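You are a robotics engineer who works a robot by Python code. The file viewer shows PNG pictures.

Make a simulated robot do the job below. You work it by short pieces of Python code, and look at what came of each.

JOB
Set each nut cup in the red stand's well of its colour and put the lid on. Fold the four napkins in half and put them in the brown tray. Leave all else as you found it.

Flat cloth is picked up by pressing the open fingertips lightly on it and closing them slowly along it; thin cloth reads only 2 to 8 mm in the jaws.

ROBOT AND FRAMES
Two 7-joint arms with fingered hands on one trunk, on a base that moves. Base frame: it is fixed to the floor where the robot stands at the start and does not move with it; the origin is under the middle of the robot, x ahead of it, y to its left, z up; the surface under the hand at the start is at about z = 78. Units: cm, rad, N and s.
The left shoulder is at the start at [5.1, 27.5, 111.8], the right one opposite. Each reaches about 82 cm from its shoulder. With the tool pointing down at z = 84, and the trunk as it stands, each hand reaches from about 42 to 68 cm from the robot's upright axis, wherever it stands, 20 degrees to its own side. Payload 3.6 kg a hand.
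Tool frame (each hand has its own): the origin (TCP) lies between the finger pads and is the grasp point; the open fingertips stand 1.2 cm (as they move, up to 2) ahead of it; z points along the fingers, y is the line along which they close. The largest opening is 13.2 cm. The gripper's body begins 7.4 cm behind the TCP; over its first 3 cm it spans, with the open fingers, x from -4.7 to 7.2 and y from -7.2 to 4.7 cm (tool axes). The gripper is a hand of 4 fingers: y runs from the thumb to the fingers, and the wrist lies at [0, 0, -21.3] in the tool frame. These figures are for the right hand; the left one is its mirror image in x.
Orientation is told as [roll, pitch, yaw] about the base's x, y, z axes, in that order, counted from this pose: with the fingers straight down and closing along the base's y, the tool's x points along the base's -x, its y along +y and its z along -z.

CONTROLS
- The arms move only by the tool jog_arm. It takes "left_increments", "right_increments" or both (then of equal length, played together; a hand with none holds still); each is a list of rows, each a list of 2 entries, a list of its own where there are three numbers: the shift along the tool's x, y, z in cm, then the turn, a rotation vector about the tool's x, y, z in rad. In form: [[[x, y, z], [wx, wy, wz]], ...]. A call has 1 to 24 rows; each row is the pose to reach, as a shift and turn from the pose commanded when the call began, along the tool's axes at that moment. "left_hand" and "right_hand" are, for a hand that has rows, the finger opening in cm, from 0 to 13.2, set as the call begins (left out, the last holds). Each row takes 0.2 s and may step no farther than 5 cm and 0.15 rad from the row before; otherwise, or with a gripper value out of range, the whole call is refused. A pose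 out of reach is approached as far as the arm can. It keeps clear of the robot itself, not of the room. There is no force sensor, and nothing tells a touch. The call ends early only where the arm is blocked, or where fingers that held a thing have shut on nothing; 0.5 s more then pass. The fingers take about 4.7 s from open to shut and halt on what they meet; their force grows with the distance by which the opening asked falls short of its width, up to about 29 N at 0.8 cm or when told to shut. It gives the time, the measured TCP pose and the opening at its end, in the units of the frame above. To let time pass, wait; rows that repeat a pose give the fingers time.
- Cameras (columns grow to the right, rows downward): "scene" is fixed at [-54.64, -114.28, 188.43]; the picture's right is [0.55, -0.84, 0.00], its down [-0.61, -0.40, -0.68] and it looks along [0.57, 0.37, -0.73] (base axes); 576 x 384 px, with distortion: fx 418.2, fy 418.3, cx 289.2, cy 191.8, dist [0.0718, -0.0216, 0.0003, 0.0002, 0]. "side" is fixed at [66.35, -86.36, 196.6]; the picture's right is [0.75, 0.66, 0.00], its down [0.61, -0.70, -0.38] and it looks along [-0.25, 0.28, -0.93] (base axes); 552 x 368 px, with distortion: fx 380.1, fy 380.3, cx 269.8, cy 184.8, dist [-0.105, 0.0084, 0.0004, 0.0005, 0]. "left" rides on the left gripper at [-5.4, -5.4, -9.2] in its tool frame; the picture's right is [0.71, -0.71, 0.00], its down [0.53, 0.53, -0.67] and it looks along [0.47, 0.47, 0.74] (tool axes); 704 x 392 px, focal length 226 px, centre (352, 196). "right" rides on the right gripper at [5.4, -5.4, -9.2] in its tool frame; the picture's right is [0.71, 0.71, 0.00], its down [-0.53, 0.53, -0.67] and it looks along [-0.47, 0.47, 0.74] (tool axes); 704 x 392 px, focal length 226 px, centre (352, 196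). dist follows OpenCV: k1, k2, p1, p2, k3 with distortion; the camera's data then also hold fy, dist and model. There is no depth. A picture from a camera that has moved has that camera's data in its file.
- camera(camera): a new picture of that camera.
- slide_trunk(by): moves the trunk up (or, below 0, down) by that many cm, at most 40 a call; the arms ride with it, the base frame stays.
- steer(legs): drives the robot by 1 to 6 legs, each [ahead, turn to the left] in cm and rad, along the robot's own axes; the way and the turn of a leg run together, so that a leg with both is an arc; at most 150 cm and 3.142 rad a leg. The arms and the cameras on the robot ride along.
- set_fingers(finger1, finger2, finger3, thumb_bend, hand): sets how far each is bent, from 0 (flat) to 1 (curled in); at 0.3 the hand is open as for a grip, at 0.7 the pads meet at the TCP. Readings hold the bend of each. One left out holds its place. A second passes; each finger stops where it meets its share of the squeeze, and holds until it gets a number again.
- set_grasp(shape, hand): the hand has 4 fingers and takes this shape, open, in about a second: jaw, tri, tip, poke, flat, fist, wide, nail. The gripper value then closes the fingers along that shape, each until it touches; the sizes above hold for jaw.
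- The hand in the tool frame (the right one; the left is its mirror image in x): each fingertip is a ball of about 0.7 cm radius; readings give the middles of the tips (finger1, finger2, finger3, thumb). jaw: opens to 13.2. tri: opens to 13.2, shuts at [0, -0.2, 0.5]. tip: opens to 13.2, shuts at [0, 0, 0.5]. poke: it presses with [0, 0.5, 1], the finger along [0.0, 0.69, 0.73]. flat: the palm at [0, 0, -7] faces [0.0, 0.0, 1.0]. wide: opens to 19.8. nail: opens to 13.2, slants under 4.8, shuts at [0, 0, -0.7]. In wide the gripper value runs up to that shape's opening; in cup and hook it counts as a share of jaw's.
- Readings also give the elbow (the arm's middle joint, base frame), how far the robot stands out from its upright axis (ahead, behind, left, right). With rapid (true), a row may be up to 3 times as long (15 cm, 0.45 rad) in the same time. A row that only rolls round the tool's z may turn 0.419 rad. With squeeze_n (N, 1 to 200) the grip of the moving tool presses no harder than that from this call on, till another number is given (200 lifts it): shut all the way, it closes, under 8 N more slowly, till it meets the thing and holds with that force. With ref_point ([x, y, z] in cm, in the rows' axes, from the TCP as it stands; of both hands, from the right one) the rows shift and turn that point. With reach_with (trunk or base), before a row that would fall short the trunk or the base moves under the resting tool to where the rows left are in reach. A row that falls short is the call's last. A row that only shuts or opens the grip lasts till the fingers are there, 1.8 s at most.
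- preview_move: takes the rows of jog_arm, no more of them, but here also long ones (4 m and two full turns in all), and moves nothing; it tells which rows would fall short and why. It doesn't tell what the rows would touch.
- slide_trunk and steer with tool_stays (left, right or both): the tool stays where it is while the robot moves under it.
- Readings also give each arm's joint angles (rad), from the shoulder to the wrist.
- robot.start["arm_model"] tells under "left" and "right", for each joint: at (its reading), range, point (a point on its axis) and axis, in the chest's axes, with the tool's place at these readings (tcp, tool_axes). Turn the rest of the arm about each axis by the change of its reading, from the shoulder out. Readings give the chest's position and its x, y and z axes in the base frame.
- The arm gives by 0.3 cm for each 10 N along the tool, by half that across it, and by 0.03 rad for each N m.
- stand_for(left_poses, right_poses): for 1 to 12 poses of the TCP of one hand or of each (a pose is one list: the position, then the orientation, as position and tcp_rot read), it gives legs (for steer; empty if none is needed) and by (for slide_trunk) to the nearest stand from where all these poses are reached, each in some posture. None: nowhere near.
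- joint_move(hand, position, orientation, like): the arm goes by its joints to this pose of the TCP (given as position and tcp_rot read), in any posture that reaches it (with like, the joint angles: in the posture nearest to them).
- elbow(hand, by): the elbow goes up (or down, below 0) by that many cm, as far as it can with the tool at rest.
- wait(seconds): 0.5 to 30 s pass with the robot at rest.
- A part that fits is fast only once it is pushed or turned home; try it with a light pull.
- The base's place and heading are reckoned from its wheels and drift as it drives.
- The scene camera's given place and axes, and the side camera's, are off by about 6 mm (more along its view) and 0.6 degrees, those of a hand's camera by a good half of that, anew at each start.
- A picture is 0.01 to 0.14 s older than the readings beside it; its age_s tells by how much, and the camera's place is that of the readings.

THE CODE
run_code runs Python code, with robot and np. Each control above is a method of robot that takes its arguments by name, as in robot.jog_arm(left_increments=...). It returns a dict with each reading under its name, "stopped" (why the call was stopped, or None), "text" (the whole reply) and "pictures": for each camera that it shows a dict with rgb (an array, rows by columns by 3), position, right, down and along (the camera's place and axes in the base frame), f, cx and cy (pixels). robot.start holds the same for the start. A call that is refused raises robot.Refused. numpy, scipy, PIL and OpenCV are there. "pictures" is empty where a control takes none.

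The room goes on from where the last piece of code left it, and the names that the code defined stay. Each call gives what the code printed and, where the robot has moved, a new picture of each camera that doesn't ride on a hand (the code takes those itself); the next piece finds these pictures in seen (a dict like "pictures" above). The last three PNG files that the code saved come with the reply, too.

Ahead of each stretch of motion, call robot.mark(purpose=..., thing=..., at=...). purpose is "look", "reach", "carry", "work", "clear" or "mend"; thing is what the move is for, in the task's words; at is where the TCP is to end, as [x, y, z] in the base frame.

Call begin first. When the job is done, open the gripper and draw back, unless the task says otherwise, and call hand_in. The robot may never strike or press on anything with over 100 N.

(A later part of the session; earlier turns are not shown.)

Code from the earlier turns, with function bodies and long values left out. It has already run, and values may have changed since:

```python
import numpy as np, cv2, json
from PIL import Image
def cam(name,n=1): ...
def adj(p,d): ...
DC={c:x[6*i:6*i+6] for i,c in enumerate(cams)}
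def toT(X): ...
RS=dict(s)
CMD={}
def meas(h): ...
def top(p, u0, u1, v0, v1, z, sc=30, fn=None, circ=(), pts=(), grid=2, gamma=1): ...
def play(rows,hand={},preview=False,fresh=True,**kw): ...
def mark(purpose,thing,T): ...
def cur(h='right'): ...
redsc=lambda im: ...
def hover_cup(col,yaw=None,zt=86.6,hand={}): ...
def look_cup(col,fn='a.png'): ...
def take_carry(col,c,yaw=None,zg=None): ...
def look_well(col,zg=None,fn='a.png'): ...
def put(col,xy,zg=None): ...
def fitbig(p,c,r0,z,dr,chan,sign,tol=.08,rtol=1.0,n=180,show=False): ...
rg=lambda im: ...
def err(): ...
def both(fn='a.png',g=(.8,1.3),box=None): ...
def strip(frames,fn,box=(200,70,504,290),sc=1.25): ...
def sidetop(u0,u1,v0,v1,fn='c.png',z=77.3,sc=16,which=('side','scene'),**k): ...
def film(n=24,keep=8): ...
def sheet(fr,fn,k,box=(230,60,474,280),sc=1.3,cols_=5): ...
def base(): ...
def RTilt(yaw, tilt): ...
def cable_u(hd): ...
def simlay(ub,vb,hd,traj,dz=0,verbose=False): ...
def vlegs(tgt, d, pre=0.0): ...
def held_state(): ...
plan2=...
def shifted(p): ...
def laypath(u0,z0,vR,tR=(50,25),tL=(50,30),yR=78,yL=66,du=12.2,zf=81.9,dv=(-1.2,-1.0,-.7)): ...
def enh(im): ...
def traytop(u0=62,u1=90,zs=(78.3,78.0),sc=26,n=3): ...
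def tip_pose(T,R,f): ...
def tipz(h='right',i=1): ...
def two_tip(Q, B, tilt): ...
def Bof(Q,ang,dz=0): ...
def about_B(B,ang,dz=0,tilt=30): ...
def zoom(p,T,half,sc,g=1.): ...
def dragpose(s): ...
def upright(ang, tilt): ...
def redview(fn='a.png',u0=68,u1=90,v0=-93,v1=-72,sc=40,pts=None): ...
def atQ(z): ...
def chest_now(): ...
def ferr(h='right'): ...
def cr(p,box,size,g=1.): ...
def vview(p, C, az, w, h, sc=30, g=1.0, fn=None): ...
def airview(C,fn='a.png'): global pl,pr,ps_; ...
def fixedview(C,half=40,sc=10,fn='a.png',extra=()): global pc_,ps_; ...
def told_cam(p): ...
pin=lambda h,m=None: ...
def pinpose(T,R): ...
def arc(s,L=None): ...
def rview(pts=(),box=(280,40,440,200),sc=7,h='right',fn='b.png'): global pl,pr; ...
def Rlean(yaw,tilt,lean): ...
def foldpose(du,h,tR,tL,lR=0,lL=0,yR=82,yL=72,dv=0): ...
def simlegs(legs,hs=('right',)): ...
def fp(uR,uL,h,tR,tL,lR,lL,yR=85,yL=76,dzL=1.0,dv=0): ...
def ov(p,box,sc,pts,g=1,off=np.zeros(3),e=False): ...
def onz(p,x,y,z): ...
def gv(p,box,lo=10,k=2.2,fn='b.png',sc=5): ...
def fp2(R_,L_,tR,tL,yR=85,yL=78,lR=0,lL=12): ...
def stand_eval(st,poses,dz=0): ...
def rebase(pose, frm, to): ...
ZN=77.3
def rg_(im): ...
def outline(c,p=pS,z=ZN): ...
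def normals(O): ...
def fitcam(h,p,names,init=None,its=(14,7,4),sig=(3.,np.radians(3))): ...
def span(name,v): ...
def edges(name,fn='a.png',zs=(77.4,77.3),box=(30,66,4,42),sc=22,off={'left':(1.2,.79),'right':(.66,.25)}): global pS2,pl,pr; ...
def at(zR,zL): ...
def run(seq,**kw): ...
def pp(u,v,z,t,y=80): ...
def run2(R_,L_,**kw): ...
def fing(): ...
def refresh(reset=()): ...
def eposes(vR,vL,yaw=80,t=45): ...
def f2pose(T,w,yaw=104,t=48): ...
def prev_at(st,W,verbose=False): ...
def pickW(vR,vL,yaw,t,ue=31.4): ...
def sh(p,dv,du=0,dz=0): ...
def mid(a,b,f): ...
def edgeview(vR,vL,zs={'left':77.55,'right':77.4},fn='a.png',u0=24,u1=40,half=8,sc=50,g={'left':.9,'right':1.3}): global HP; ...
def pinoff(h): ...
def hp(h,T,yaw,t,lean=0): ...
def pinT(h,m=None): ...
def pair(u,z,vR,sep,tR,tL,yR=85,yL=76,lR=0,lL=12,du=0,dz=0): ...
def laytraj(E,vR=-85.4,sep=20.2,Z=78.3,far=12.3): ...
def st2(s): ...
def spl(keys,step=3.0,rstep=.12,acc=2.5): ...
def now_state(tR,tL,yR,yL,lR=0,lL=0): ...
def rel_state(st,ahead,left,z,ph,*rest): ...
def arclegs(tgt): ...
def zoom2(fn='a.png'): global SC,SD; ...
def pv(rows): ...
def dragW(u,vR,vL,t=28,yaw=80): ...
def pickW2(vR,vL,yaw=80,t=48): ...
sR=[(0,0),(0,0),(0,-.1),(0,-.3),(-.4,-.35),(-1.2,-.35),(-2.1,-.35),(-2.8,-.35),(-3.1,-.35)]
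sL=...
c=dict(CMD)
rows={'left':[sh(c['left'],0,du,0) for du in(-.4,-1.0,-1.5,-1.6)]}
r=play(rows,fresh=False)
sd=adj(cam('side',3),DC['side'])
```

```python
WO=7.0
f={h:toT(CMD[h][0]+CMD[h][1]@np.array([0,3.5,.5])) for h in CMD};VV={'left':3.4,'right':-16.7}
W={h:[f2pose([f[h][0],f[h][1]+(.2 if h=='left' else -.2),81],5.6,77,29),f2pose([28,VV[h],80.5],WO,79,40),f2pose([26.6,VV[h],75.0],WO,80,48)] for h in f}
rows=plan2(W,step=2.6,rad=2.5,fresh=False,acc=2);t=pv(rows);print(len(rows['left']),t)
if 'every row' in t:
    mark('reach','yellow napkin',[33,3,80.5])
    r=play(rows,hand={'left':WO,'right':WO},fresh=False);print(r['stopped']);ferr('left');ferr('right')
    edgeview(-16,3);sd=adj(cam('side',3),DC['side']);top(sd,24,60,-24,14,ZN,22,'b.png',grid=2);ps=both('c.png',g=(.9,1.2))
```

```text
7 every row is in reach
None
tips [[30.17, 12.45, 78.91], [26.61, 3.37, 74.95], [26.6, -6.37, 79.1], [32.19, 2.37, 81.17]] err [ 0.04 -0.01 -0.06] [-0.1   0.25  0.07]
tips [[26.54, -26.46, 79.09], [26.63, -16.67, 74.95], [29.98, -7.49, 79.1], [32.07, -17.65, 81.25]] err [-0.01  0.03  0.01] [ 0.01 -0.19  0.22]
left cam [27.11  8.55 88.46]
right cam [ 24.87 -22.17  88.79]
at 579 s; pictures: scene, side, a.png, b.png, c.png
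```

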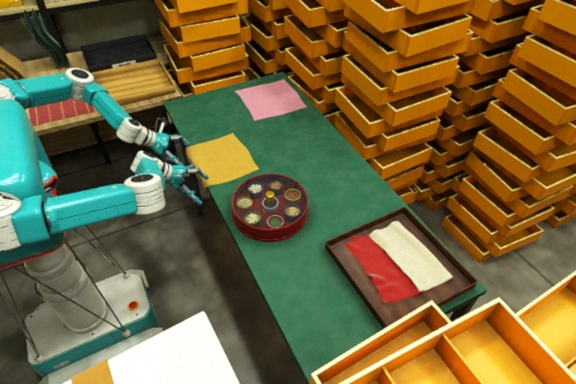

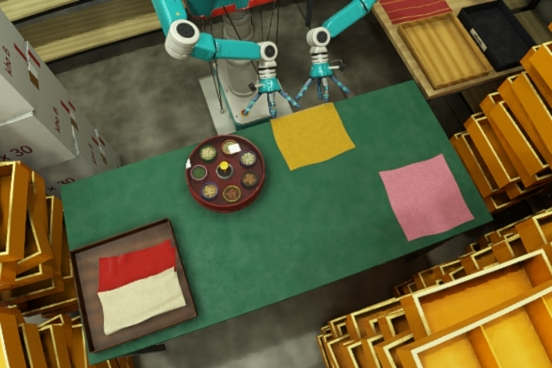

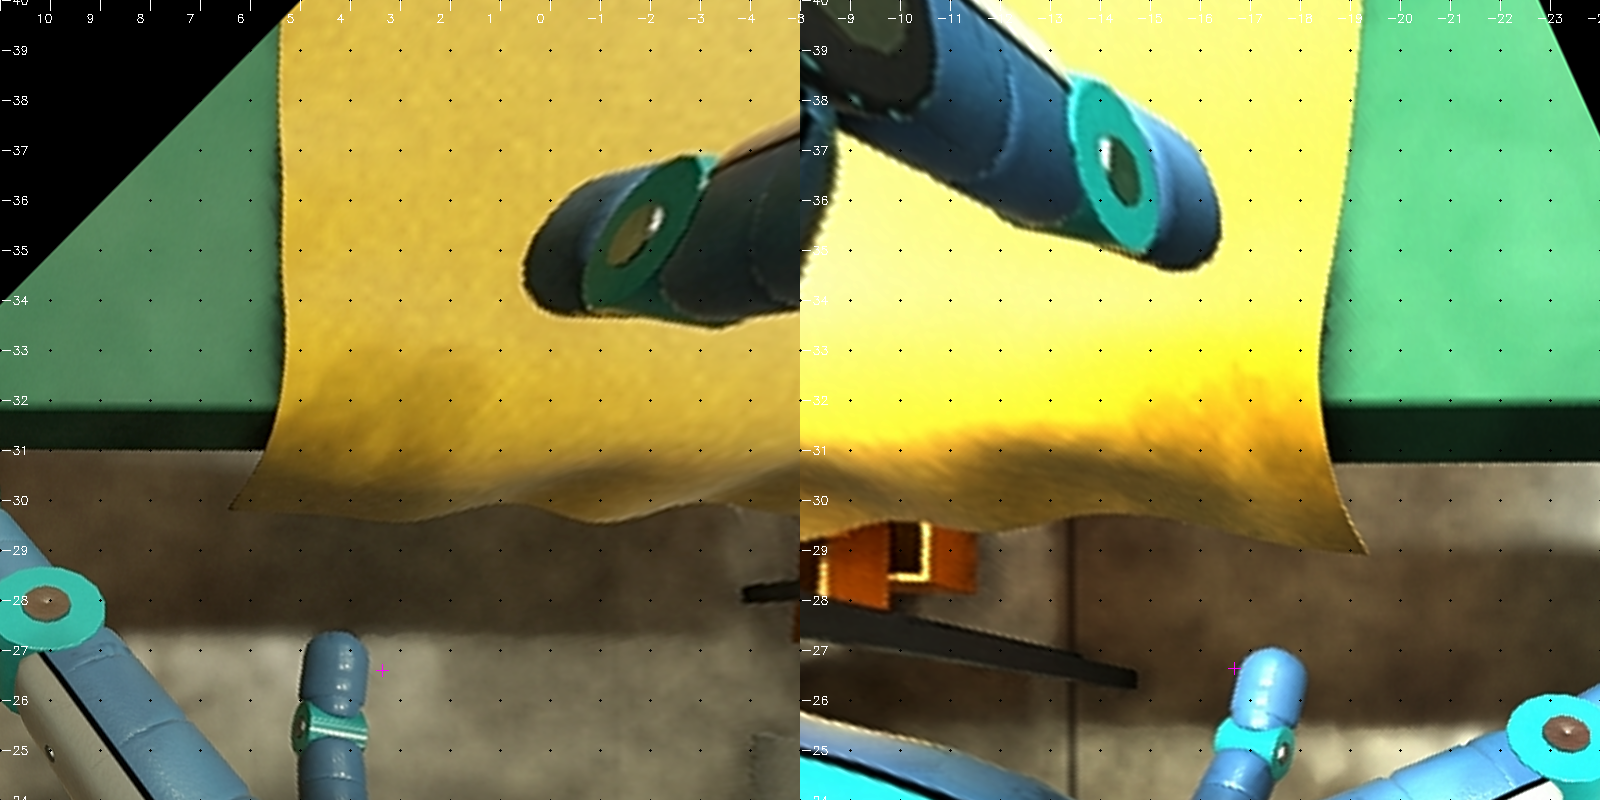

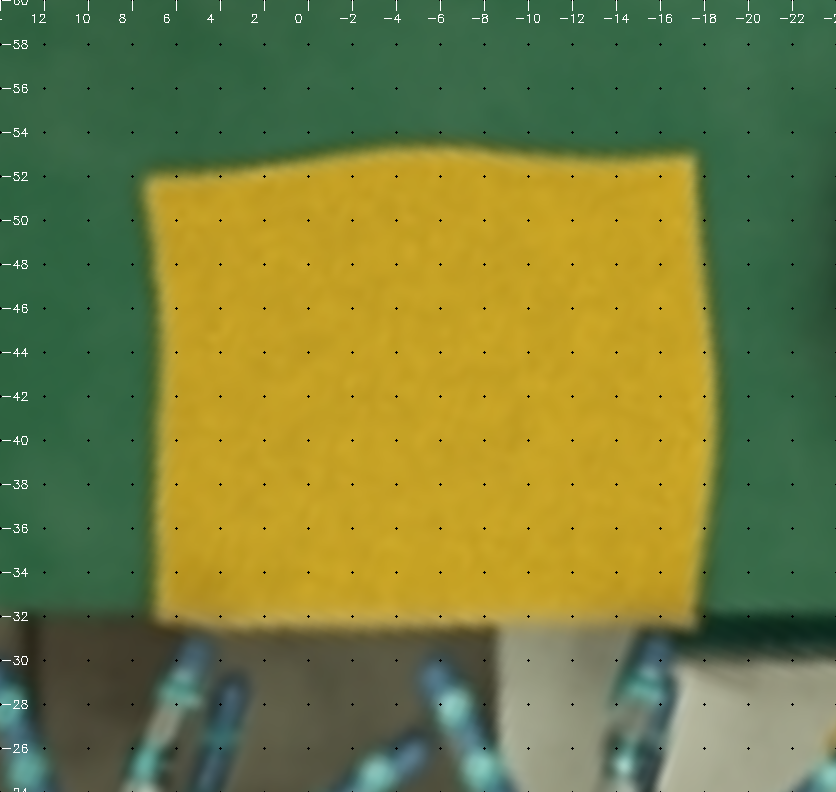

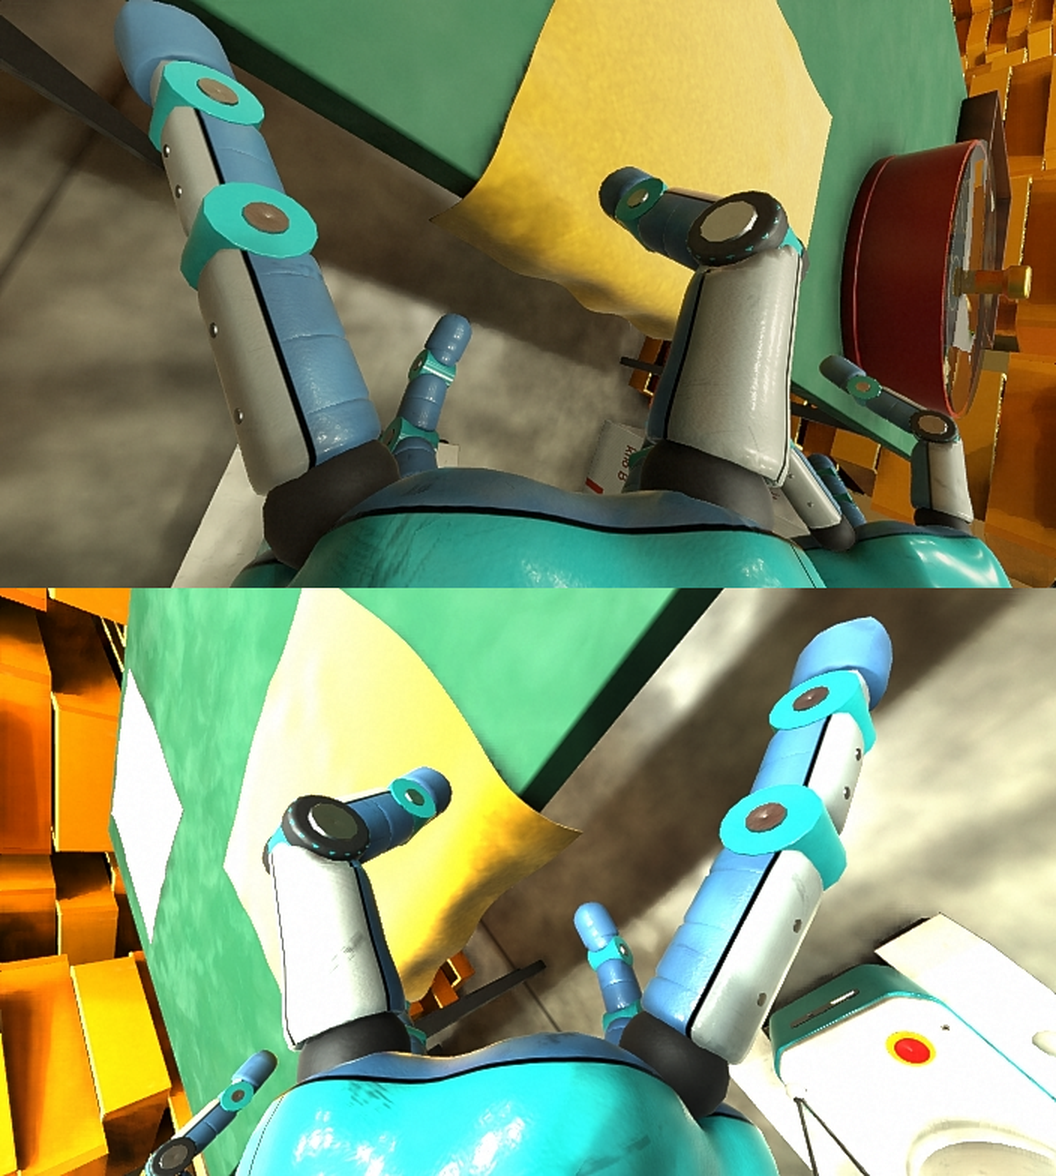

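```python
ZC={'right':78.2,'left':77.95};PU={'right':2.0,'left':3.1}
W={h:[f2pose([28,VV[h],81],WO,80,40),f2pose([35.3,VV[h],81.5],WO,80,30),f2pose([35.6,VV[h],ZC[h]],WO,80,28)] for h in VV}
rows=plan2(W,step=2.8,rad=2.5,fresh=False,acc=2)
for h in rows: rows[h]+=[f2pose([35.6+PU[h]*f_,VV[h],ZC[h]],WO,80,28) for f_ in(0,.15,.4,.65,.88,1)]
t=pv(rows);print(len(rows['left']),t)
if 'every row' in t:
    mark('mend','yellow napkin: push it back a little',toT(rows['left'][-1][0]))
    r=play(rows,fresh=False);print(r['stopped']);ferr('left');ferr('right');fing()
    edgeview(-16,3,u0=26,u1=42);sd=adj(cam('side',3),DC['side']);top(sd,24,60,-24,14,ZN,22,'b.png',grid=2);
```

```text
14 every row is in reach
None
tips [[43.18, 12.13, 81.41], [38.39, 3.27, 78.37], [39.71, -6.7, 81.65], [45.76, 1.97, 82.2]] err [-0.27 -0.11  0.37] [-0.61  0.16  0.05]
tips [[38.57, -26.67, 81.92], [37.1, -16.64, 78.65], [41.92, -7.68, 81.8], [44.56, -17.91, 82.52]] err [-0.31  0.06  0.41] [-0.5  -0.08 -0.15]
L [4.21, 0.48] [-4.2, 0.52] R [4.34, 0.41] [-4.16, 0.47] roll [-27.39, -27.5]
left cam [43.55  7.66 91.12]
right cam [ 40.37 -22.92  91.81]
at 583 s; pictures: scene, side, a.png, b.png
```

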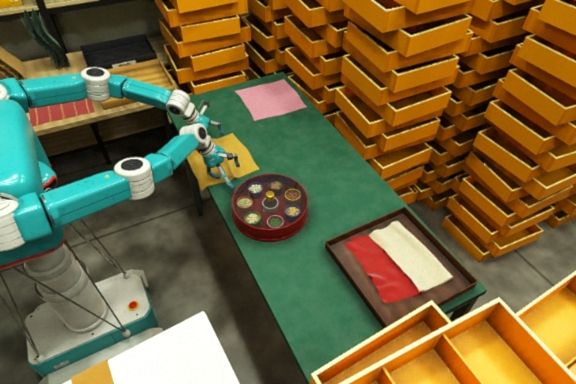

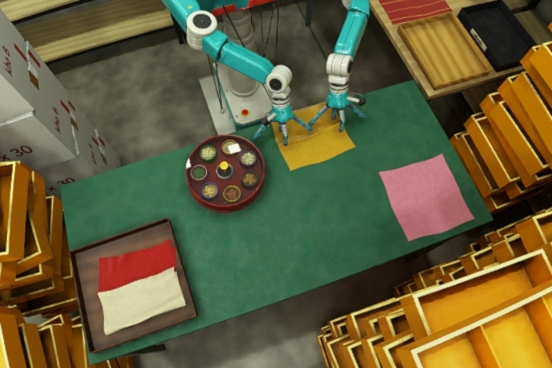

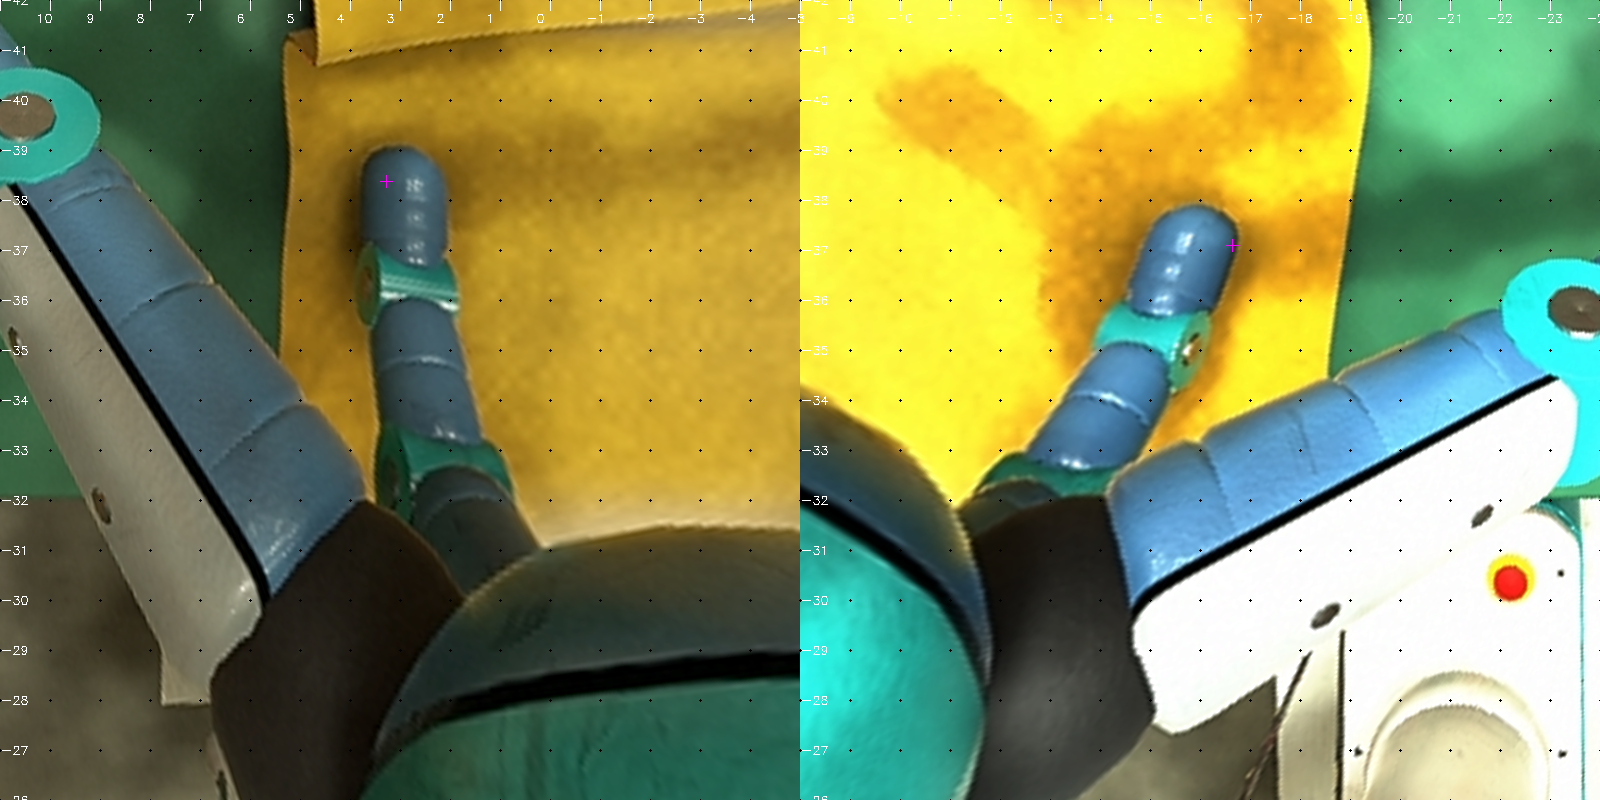

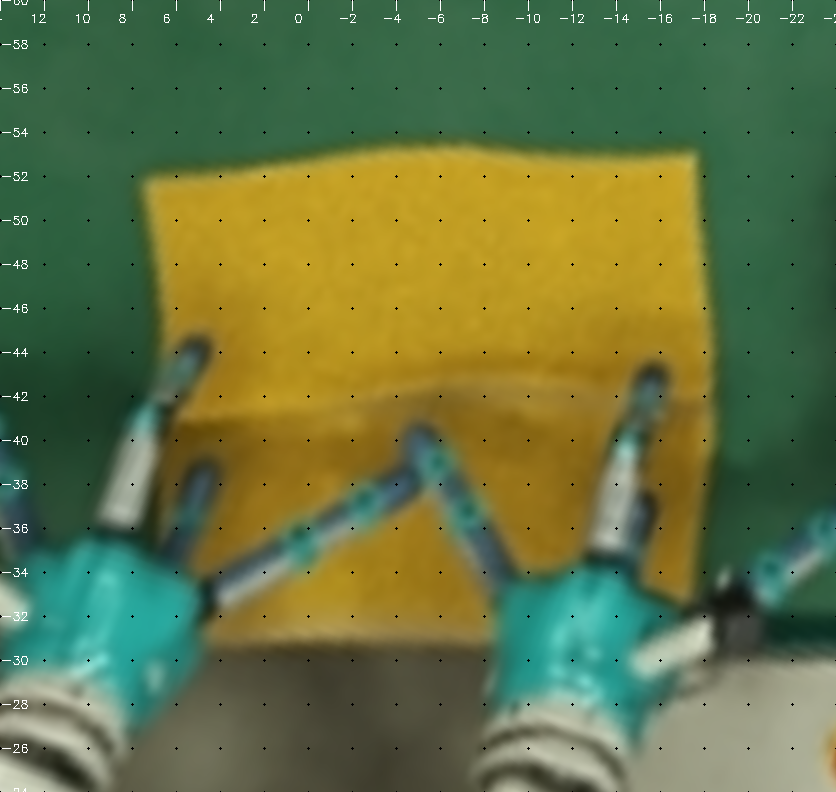

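```python
f={h:toT(CMD[h][0]+CMD[h][1]@np.array([0,4.2,.5])) for h in CMD}
W={h:[f2pose([f[h][0]+.1,VV[h],81.6],WO,80,28),f2pose([28,VV[h],81.2],WO,80,40),f2pose([26.8,VV[h],74.7],WO,80,50)] for h in f}
rows=plan2(W,step=2.8,rad=2.0,fresh=False,acc=2.5);t=pv(rows);print(len(rows['left']),t)
if 'every row' in t:
    mark('reach','yellow napkin',[33,3,80.5])
    r=play(rows,fresh=False);print(r['stopped']);ferr('left');ferr('right')
    edgeview(-16,3);sd=adj(cam('side',3),DC['side']);top(sd,24,60,-24,14,ZN,22,'b.png',grid=2);ps=both('c.png',g=(.9,1.2))
```

```text
10 every row is in reach
None
tips [[30.26, 12.43, 78.79], [26.86, 3.31, 74.77], [26.78, -6.4, 78.95], [32.26, 2.37, 81.15]] err [ 0.11 -0.06  0.05] [-0.38 -0.   -0.08]
tips [[26.63, -26.48, 78.8], [26.83, -16.73, 74.7], [29.98, -7.49, 78.76], [32.05, -17.62, 81.05]] err [-0.03 -0.   -0.06] [-0.21 -0.29 -0.09]
left cam [26.91  8.59 88.28]
right cam [ 24.61 -22.13  88.41]
at 585 s; pictures: scene, side, a.png, b.png, c.png
```

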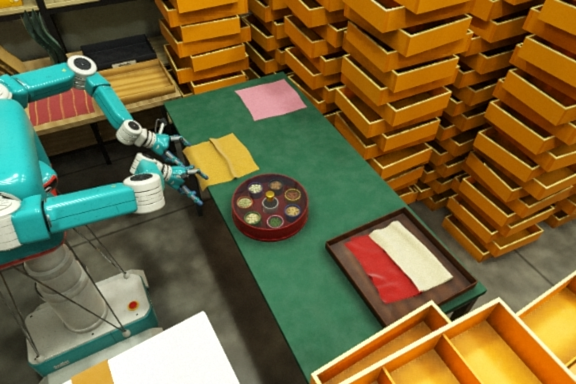

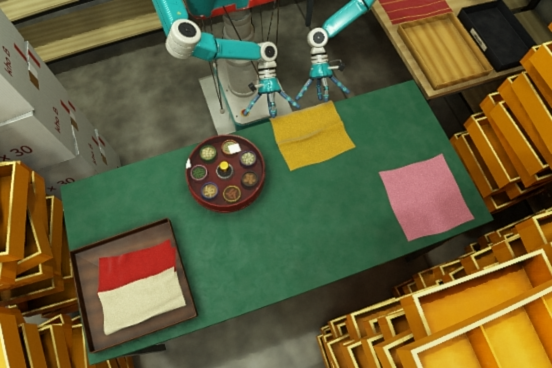

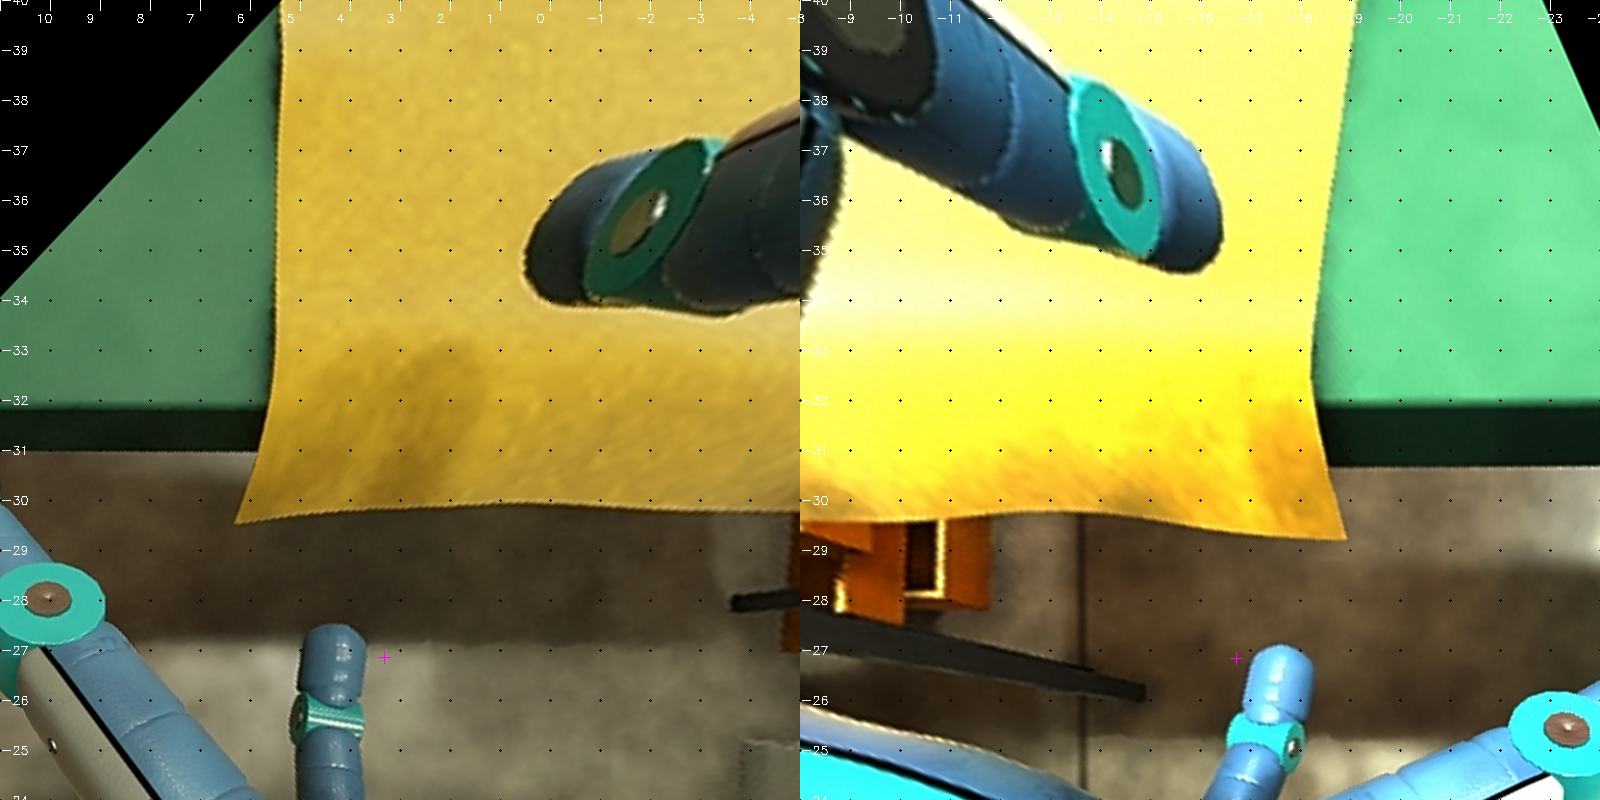

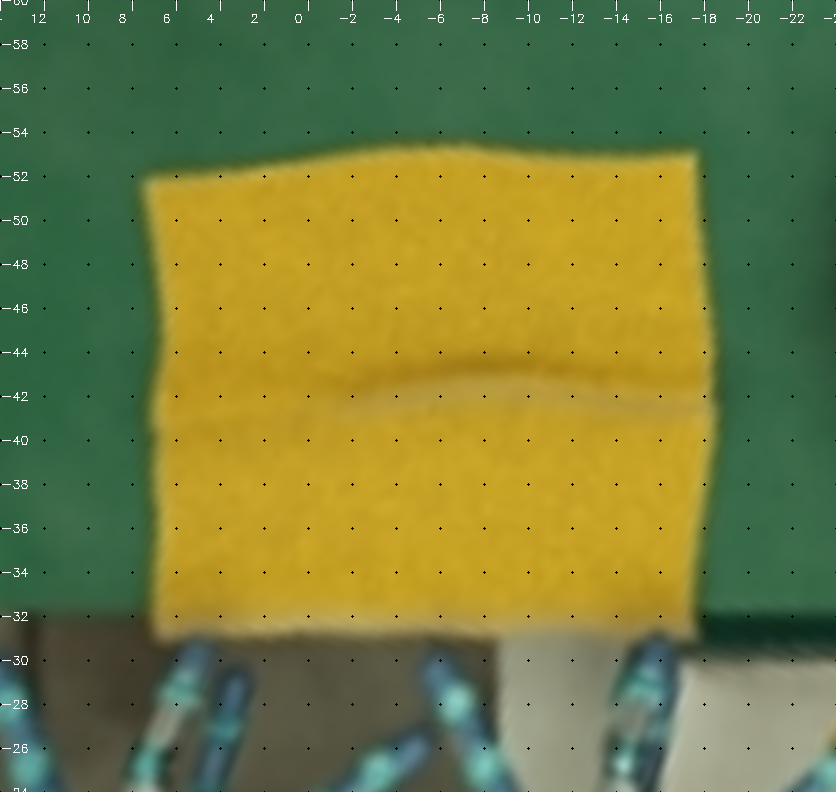

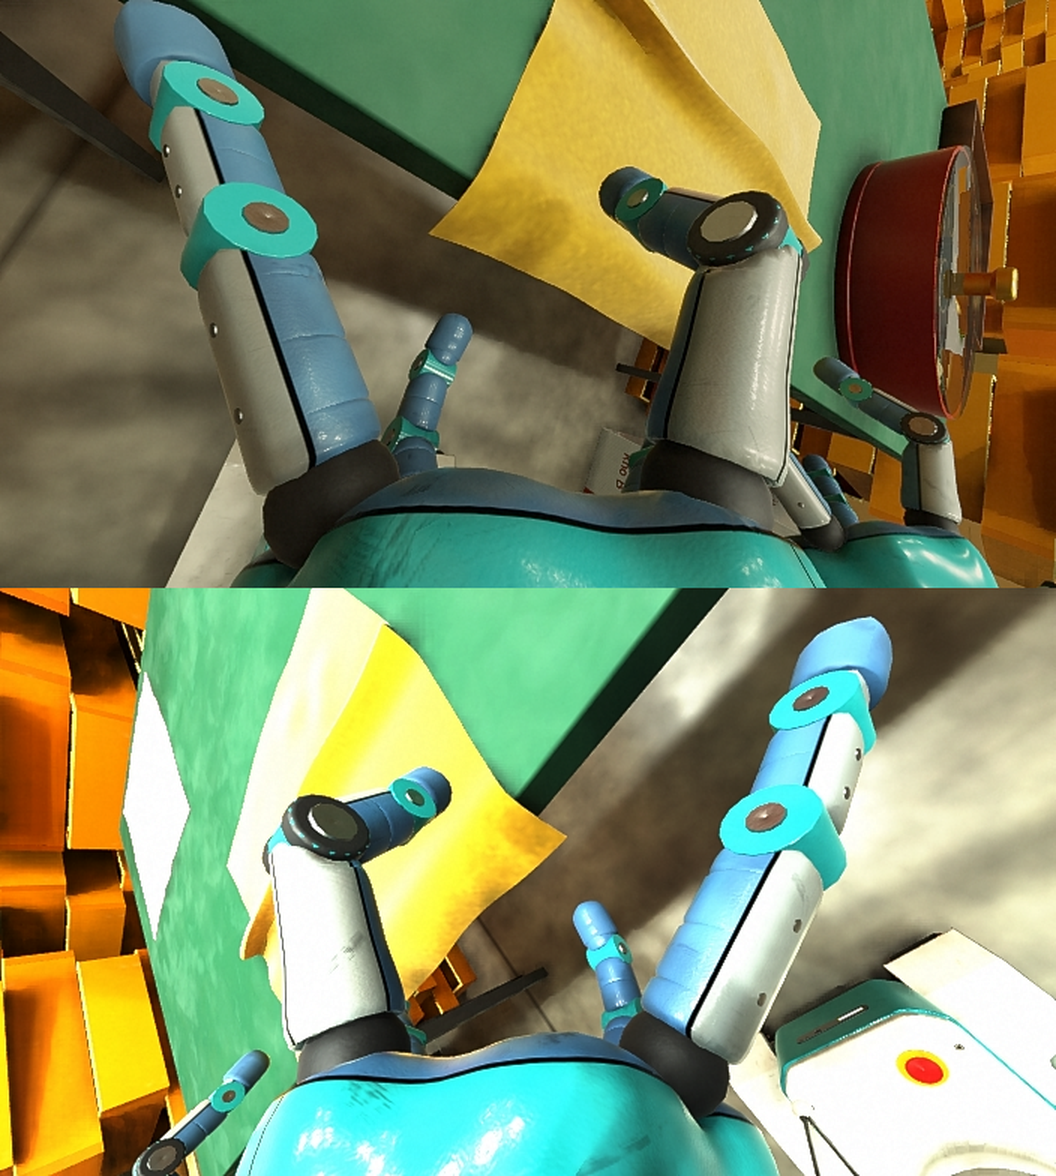

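```python
EU={'left':31.83,'right':31.92};VV={'left':3.25,'right':-16.35};ZT={'left':77.5,'right':77.55}
WO=8.0
path=[(-4.6,-3.2,53),(-3.6,-3.65,56),(-2.3,-3.8,58),(-1.1,-3.8,58),(-.3,-3.6,58),(-.6,-3.0,57),(-.9,-2.2,55),(-.9,-1.2,53),(-.88,-.3,51),(-.82,.3,50),(-.75,.45,50)]
rows={h:[f2pose([EU[h]+du,VV[h],ZT[h]+dz],WO if i else 7.5,80,t) for i,(du,dz,t) in enumerate(path)] for h in('left','right')}
for h in rows: print(h,[round(float(toT(p+R@np.array([9.75,0,-1.1]))[2]),1) for p,R in rows[h]])
t=pv(rows);print(t)
if 'every row' in t:
    r=play(rows,hand={'left':WO,'right':WO},fresh=False);print(r['stopped']);ferr('left');ferr('right');pb=both('c.png',g=(.9,1.2))
```

```text
left [78.8, 78.6, 78.5, 78.5, 78.7, 79.3, 80.1, 81.0, 81.9, 82.4, 82.6]
right [78.9, 78.7, 78.6, 78.6, 78.8, 79.4, 80.1, 81.1, 81.9, 82.5, 82.6]
left hand would fall short: row 1, 2, 3, 4, 5, 6, 7 (row 1: joint 5 at its end (1 is at the shoulder); short by 0.4 cm and 0.052 rad; another posture
at 585 s; pictures: scene, side
```

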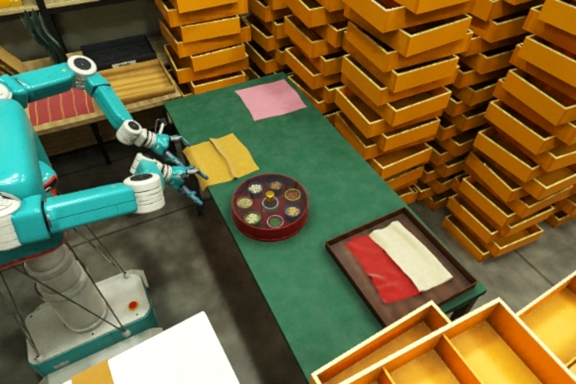

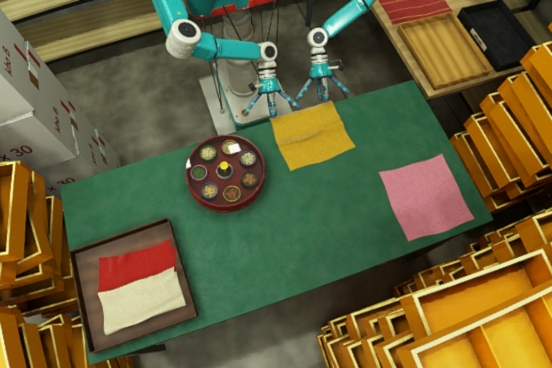

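```python
print(RS['left_joint angles'])
def hook(yL,dt,wL,lean=0):
    o={}
    for h in('left','right'):
        o[h]=[]
        for i,(du,dz,t) in enumerate(path):
            k=min(1,(i+1)/2.)*min(1,(len(path)-1-i)/4.)
            if h=='left': o[h].append(tip_pose(np.array([EU[h]+du,VV[h],ZT[h]+dz]),Rlean(80+(yL-80)*k,50+(t-50)*dt,lean*k),np.array([0,(wL if i else 7.6)/2+.7,.5])))
            else: o[h].append(f2pose([EU[h]+du,VV[h],ZT[h]+dz],WO if i else 7.5,80,t))
    return o
for yL,dt,wL,ln in[(72,1,8,0),(72,.5,8.6,0),(80,0,9.2,0),(74,0,9.2,0),(68,.5,8.6,0)]:
    rows=hook(yL,dt,wL,ln);print(yL,dt,wL,ln,min(round(float(toT(p+R@np.array([9.75,0,-1.1]))[2]),1) for p,R in rows['left']),pv(rows))
```

```text
[1.251, 0.862, -1.611, 1.904, -2.862, 1.03, 1.676]
72 1 8 0 78.5 left hand would fall short: row 1, 2, 3, 4, 5, 6, 7 (row 1: joint 5 at its end (1 is at the shoulder); short by 0.4 cm and 0.087 rad; another posture 
72 0.5 8.6 0 78.7 left hand would fall short: row 1, 2, 3, 4 (row 1: joint 5 at its end (1 is at the shoulder); short by 0.5 cm and 0.07 rad; another posture of the arm
80 0 9.2 0 78.8 every row is in reach
74 0 9.2 0 78.8 every row is in reach
68 0.5 8.6 0 78.7 left hand would fall short: row 1, 2 (row 1: joint 5 at its end (1 is at the shoulder); short by 0.5 cm and 0.087 rad; another posture of the arm reac
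at 585 s; pictures: scene, side
```

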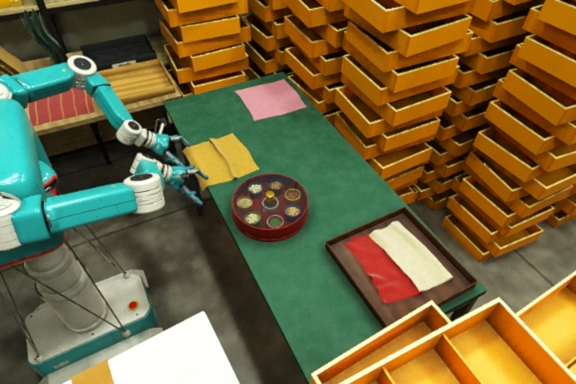

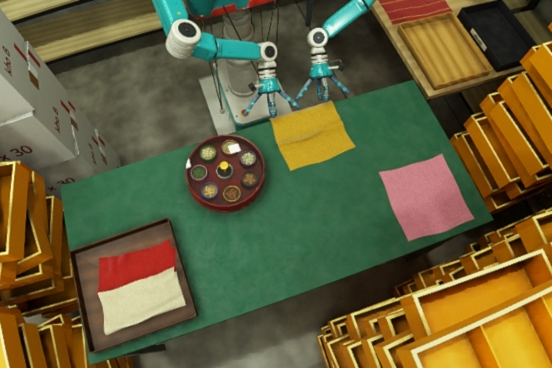

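```python
rows=hook(80,0,8.8);rows['left']=[sh(p,0,0,.15*(i<6)) for i,p in enumerate(rows['left'])]
t=pv(rows);print(t)
if 'every row' in t:
    r=play(rows,hand={'left':8.8,'right':WO},fresh=False);print(r['stopped']);ferr('left');ferr('right');pb=both('c.png',g=(.9,1.2))
```

```text
every row is in reach
None
tips [[35.13, 12.29, 82.74], [31.15, 3.32, 77.97], [31.64, -6.54, 82.89], [37.74, 2.2, 85.8]] err [0.13 0.05 0.05] [-0.5  -0.04 -0.03]
tips [[31.33, -26.18, 82.54], [31.14, -16.34, 78.07], [34.72, -7.2, 82.5], [37.17, -17.36, 85.16]] err [ 0.01 -0.01 -0.  ] [-0.1  -0.2  -0.02]
at 588 s; pictures: scene, side, c.png
```

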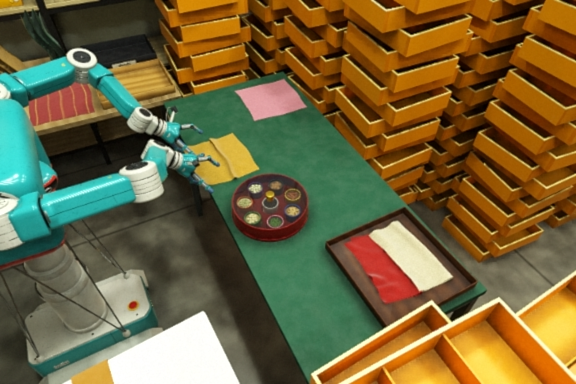

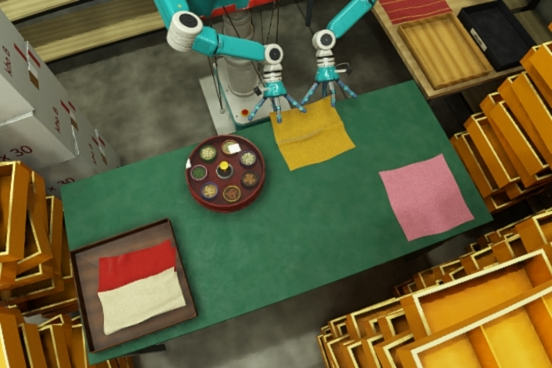

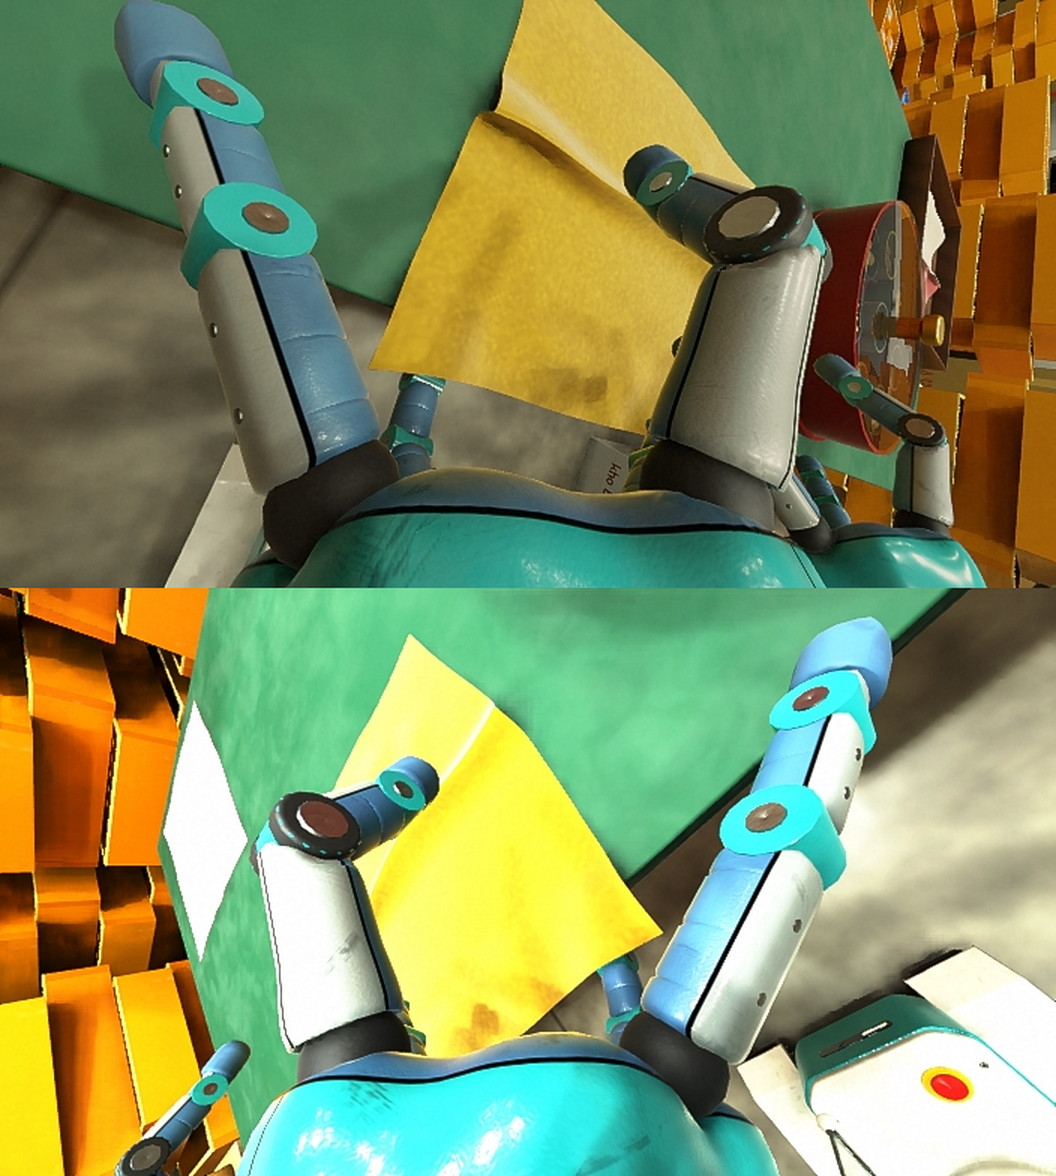

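```python
c=dict(CMD);S={'left':3.5,'right':3.1};n=12
fr_=np.r_[.04,np.linspace(.12,1,n-1)]
rows={h:[(c[h][0]+c[h][1][:,1]*S[h]*f_+np.array([0,0,.35*f_]),c[h][1]) for f_ in fr_] for h in c}
t=pv(rows);print(t)
if 'every row' in t:
    r=play(rows,hand={'left':0,'right':0},fresh=False,squeeze_n=15);print(r['stopped'],RS['left_width'],RS['right_width'],RS['clock']);fing();ferr('left');ferr('right');pb=both('c.png',box=(200,90,510,320),g=(.9,1.3))
```

```text
every row is in reach
None 4.62 4.01 590.8
L [4.83, 0.49] [-1.26, 0.58] R [4.58, 0.42] [-0.89, 0.53] roll [-49.5, -49.9]
tips [[32.88, 12.63, 80.39], [29.09, 3.6, 75.9], [29.4, -6.2, 80.57], [33.05, 2.9, 80.47]] err [0.1  0.01 0.04] [-0.5   0.04 -0.12]
tips [[29.42, -25.88, 80.44], [29.28, -16.07, 76.05], [32.82, -6.9, 80.4], [32.83, -16.66, 80.16]] err [ 0.06 -0.04 -0.08] [-0.1  -0.2  -0.02]
at 591 s; pictures: scene, side, c.png
```

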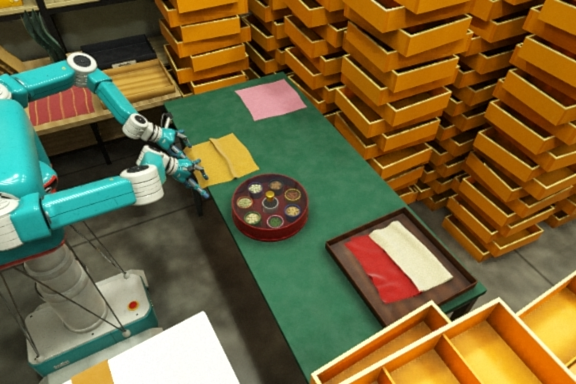

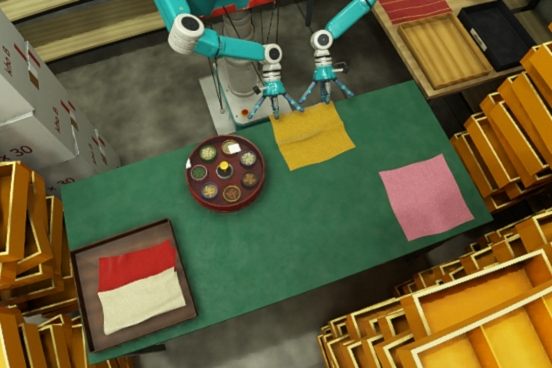

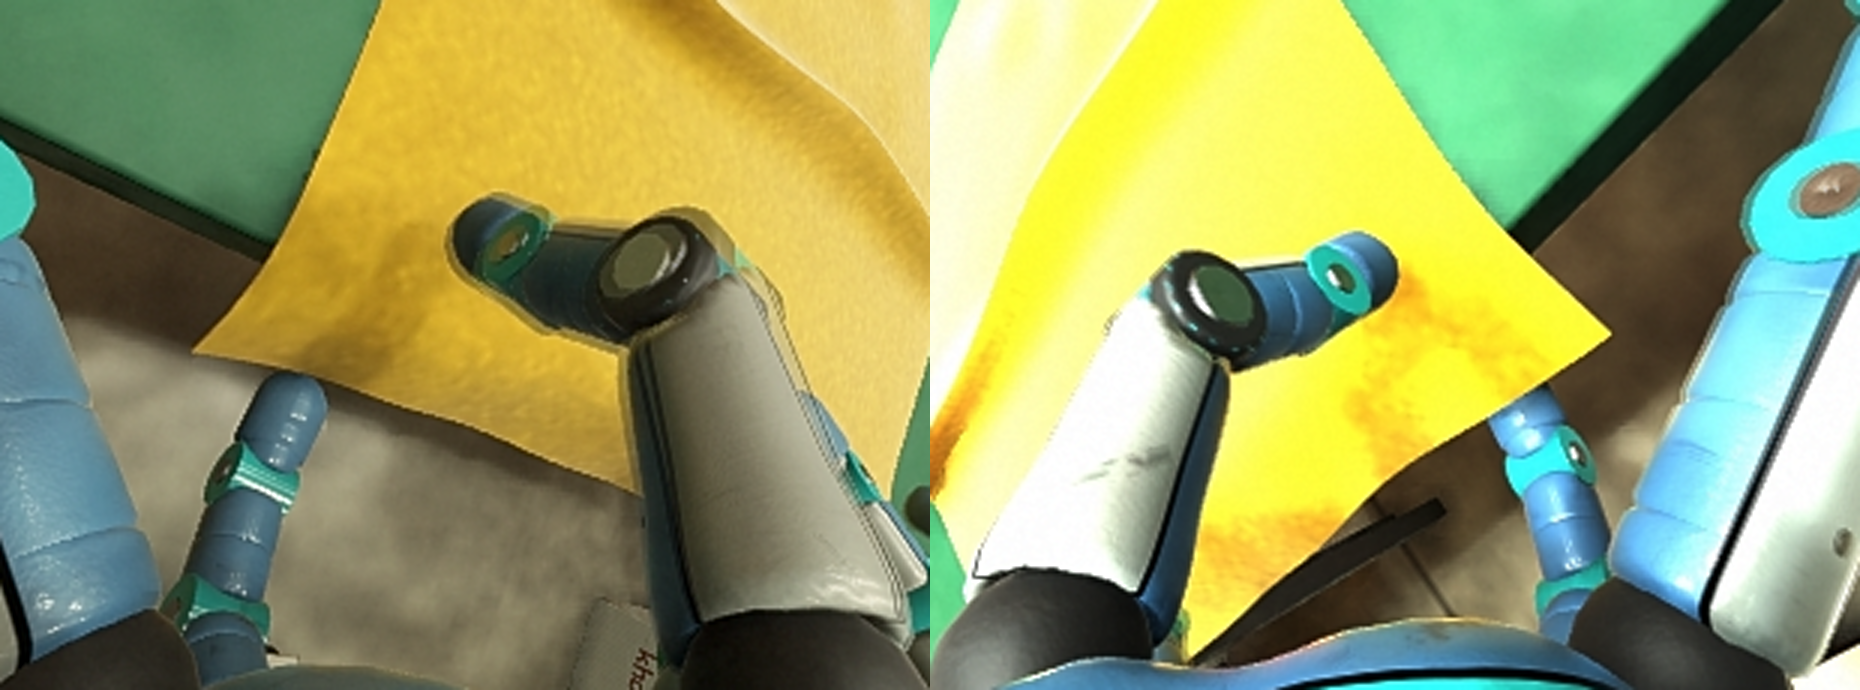

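```python
WO=6.4
path2=[(-3.4,-1.7),(-3.9,-2.4),(-3.7,-2.8),(-2.9,-2.9),(-1.9,-2.9),(-1.05,-2.8),(-.85,-2.1),(-.88,-1.2),(-.88,-.3),(-.82,.3),(-.75,.45)]
rows={h:[f2pose([EU[h]+du,VV[h],ZT[h]+dz],WO,80,49) for du,dz in path2] for h in('left','right')}
mark('mend','yellow napkin: get under its edge again',toT(rows['left'][-1][0]))
r=play({h:rows[h][:3] for h in rows},hand={'left':WO,'right':WO},fresh=False);print(r['stopped'],RS['left_width'],RS['right_width'],RS['clock']);fing();ferr('left');ferr('right');pb=both('c.png',g=(.9,1.2))
```

```text
None 6.26 6.36 592.7
L [3.91, 0.53] [-3.74, 0.62] R [3.89, 0.54] [-3.83, 0.45] roll [-48.47, -48.87]
tips [[31.32, 12.12, 78.64], [28.18, 3.22, 74.76], [28.54, -5.99, 78.29], [33.23, 2.24, 80.43]] err [ 0.06 -0.06  0.07] [-0.53 -0.23  0.1 ]
tips [[28.0, -26.24, 78.67], [28.29, -16.37, 74.7], [31.57, -7.56, 78.35], [33.21, -17.27, 80.58]] err [ 0.04 -0.02 -0.03] [-0.13 -0.05 -0.19]
at 593 s; pictures: scene, side, c.png
```

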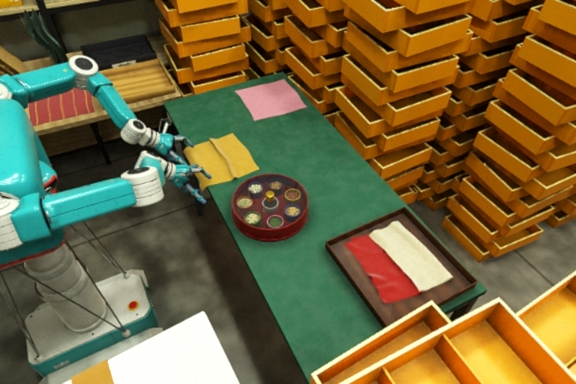

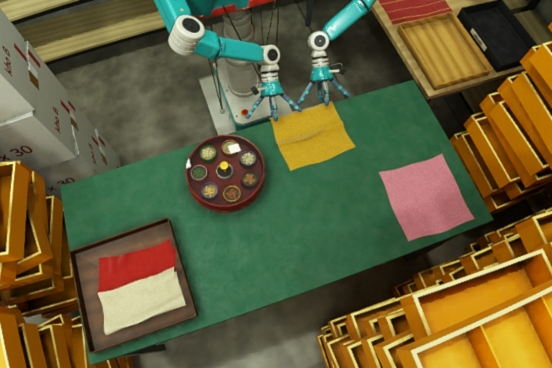

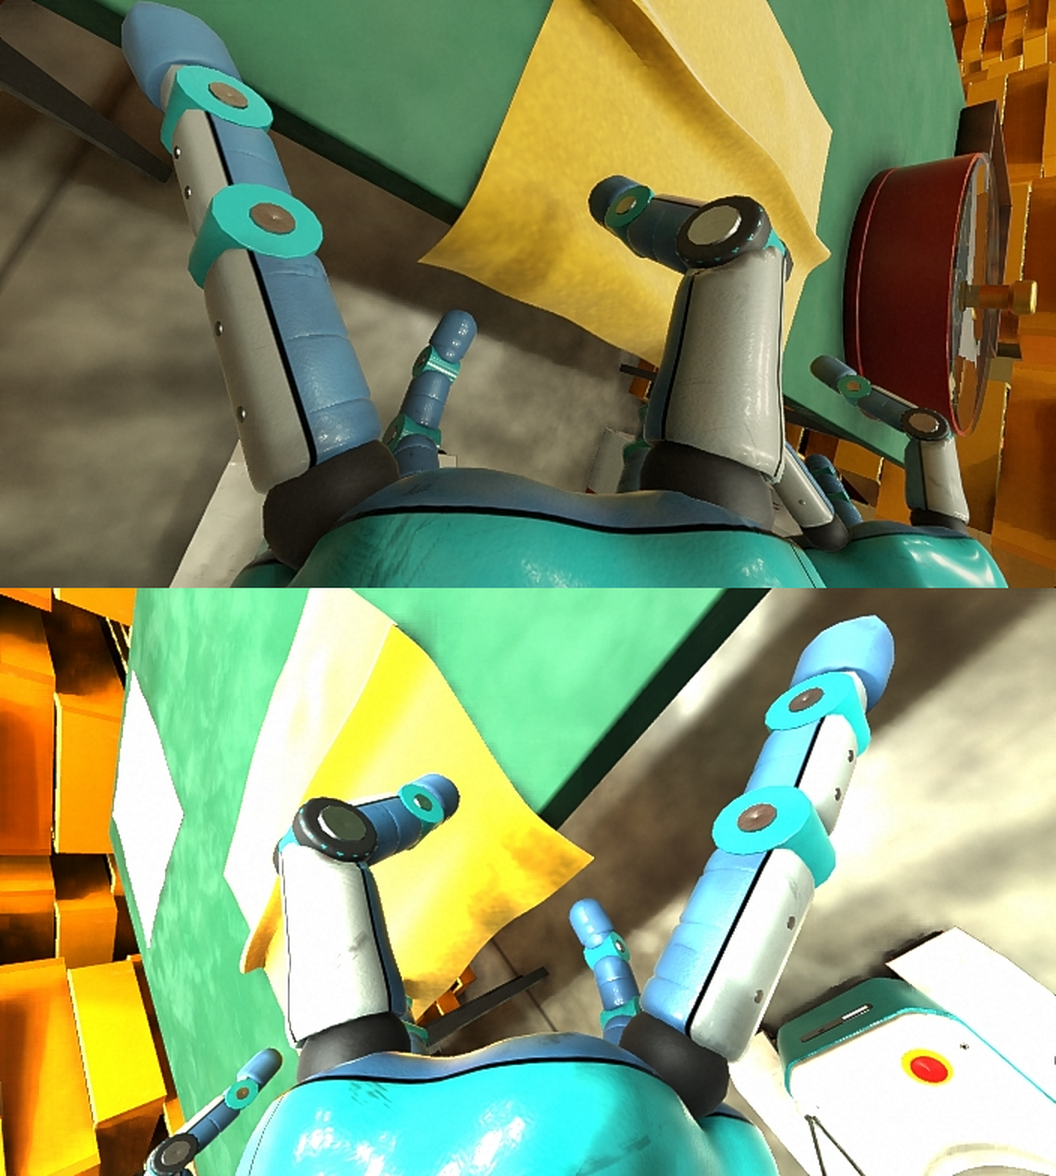

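```python
edgeview(-16,3);sd=adj(cam('side',3),DC['side']);sc_=adj(cam('scene',3),DC['scene'])
top(sd,24,60,-24,14,ZN,22,'b.png',grid=2)
Image.fromarray(cv2.resize(sc_['rgb'][125:215,160:280],None,fx=10,fy=10,interpolation=cv2.INTER_CUBIC)).save('c.png')
```

```text
left cam [28.29  8.38 88.09]
right cam [ 26.13 -21.76  88.33]
at 593 s; pictures: a.png, b.png, c.png
```

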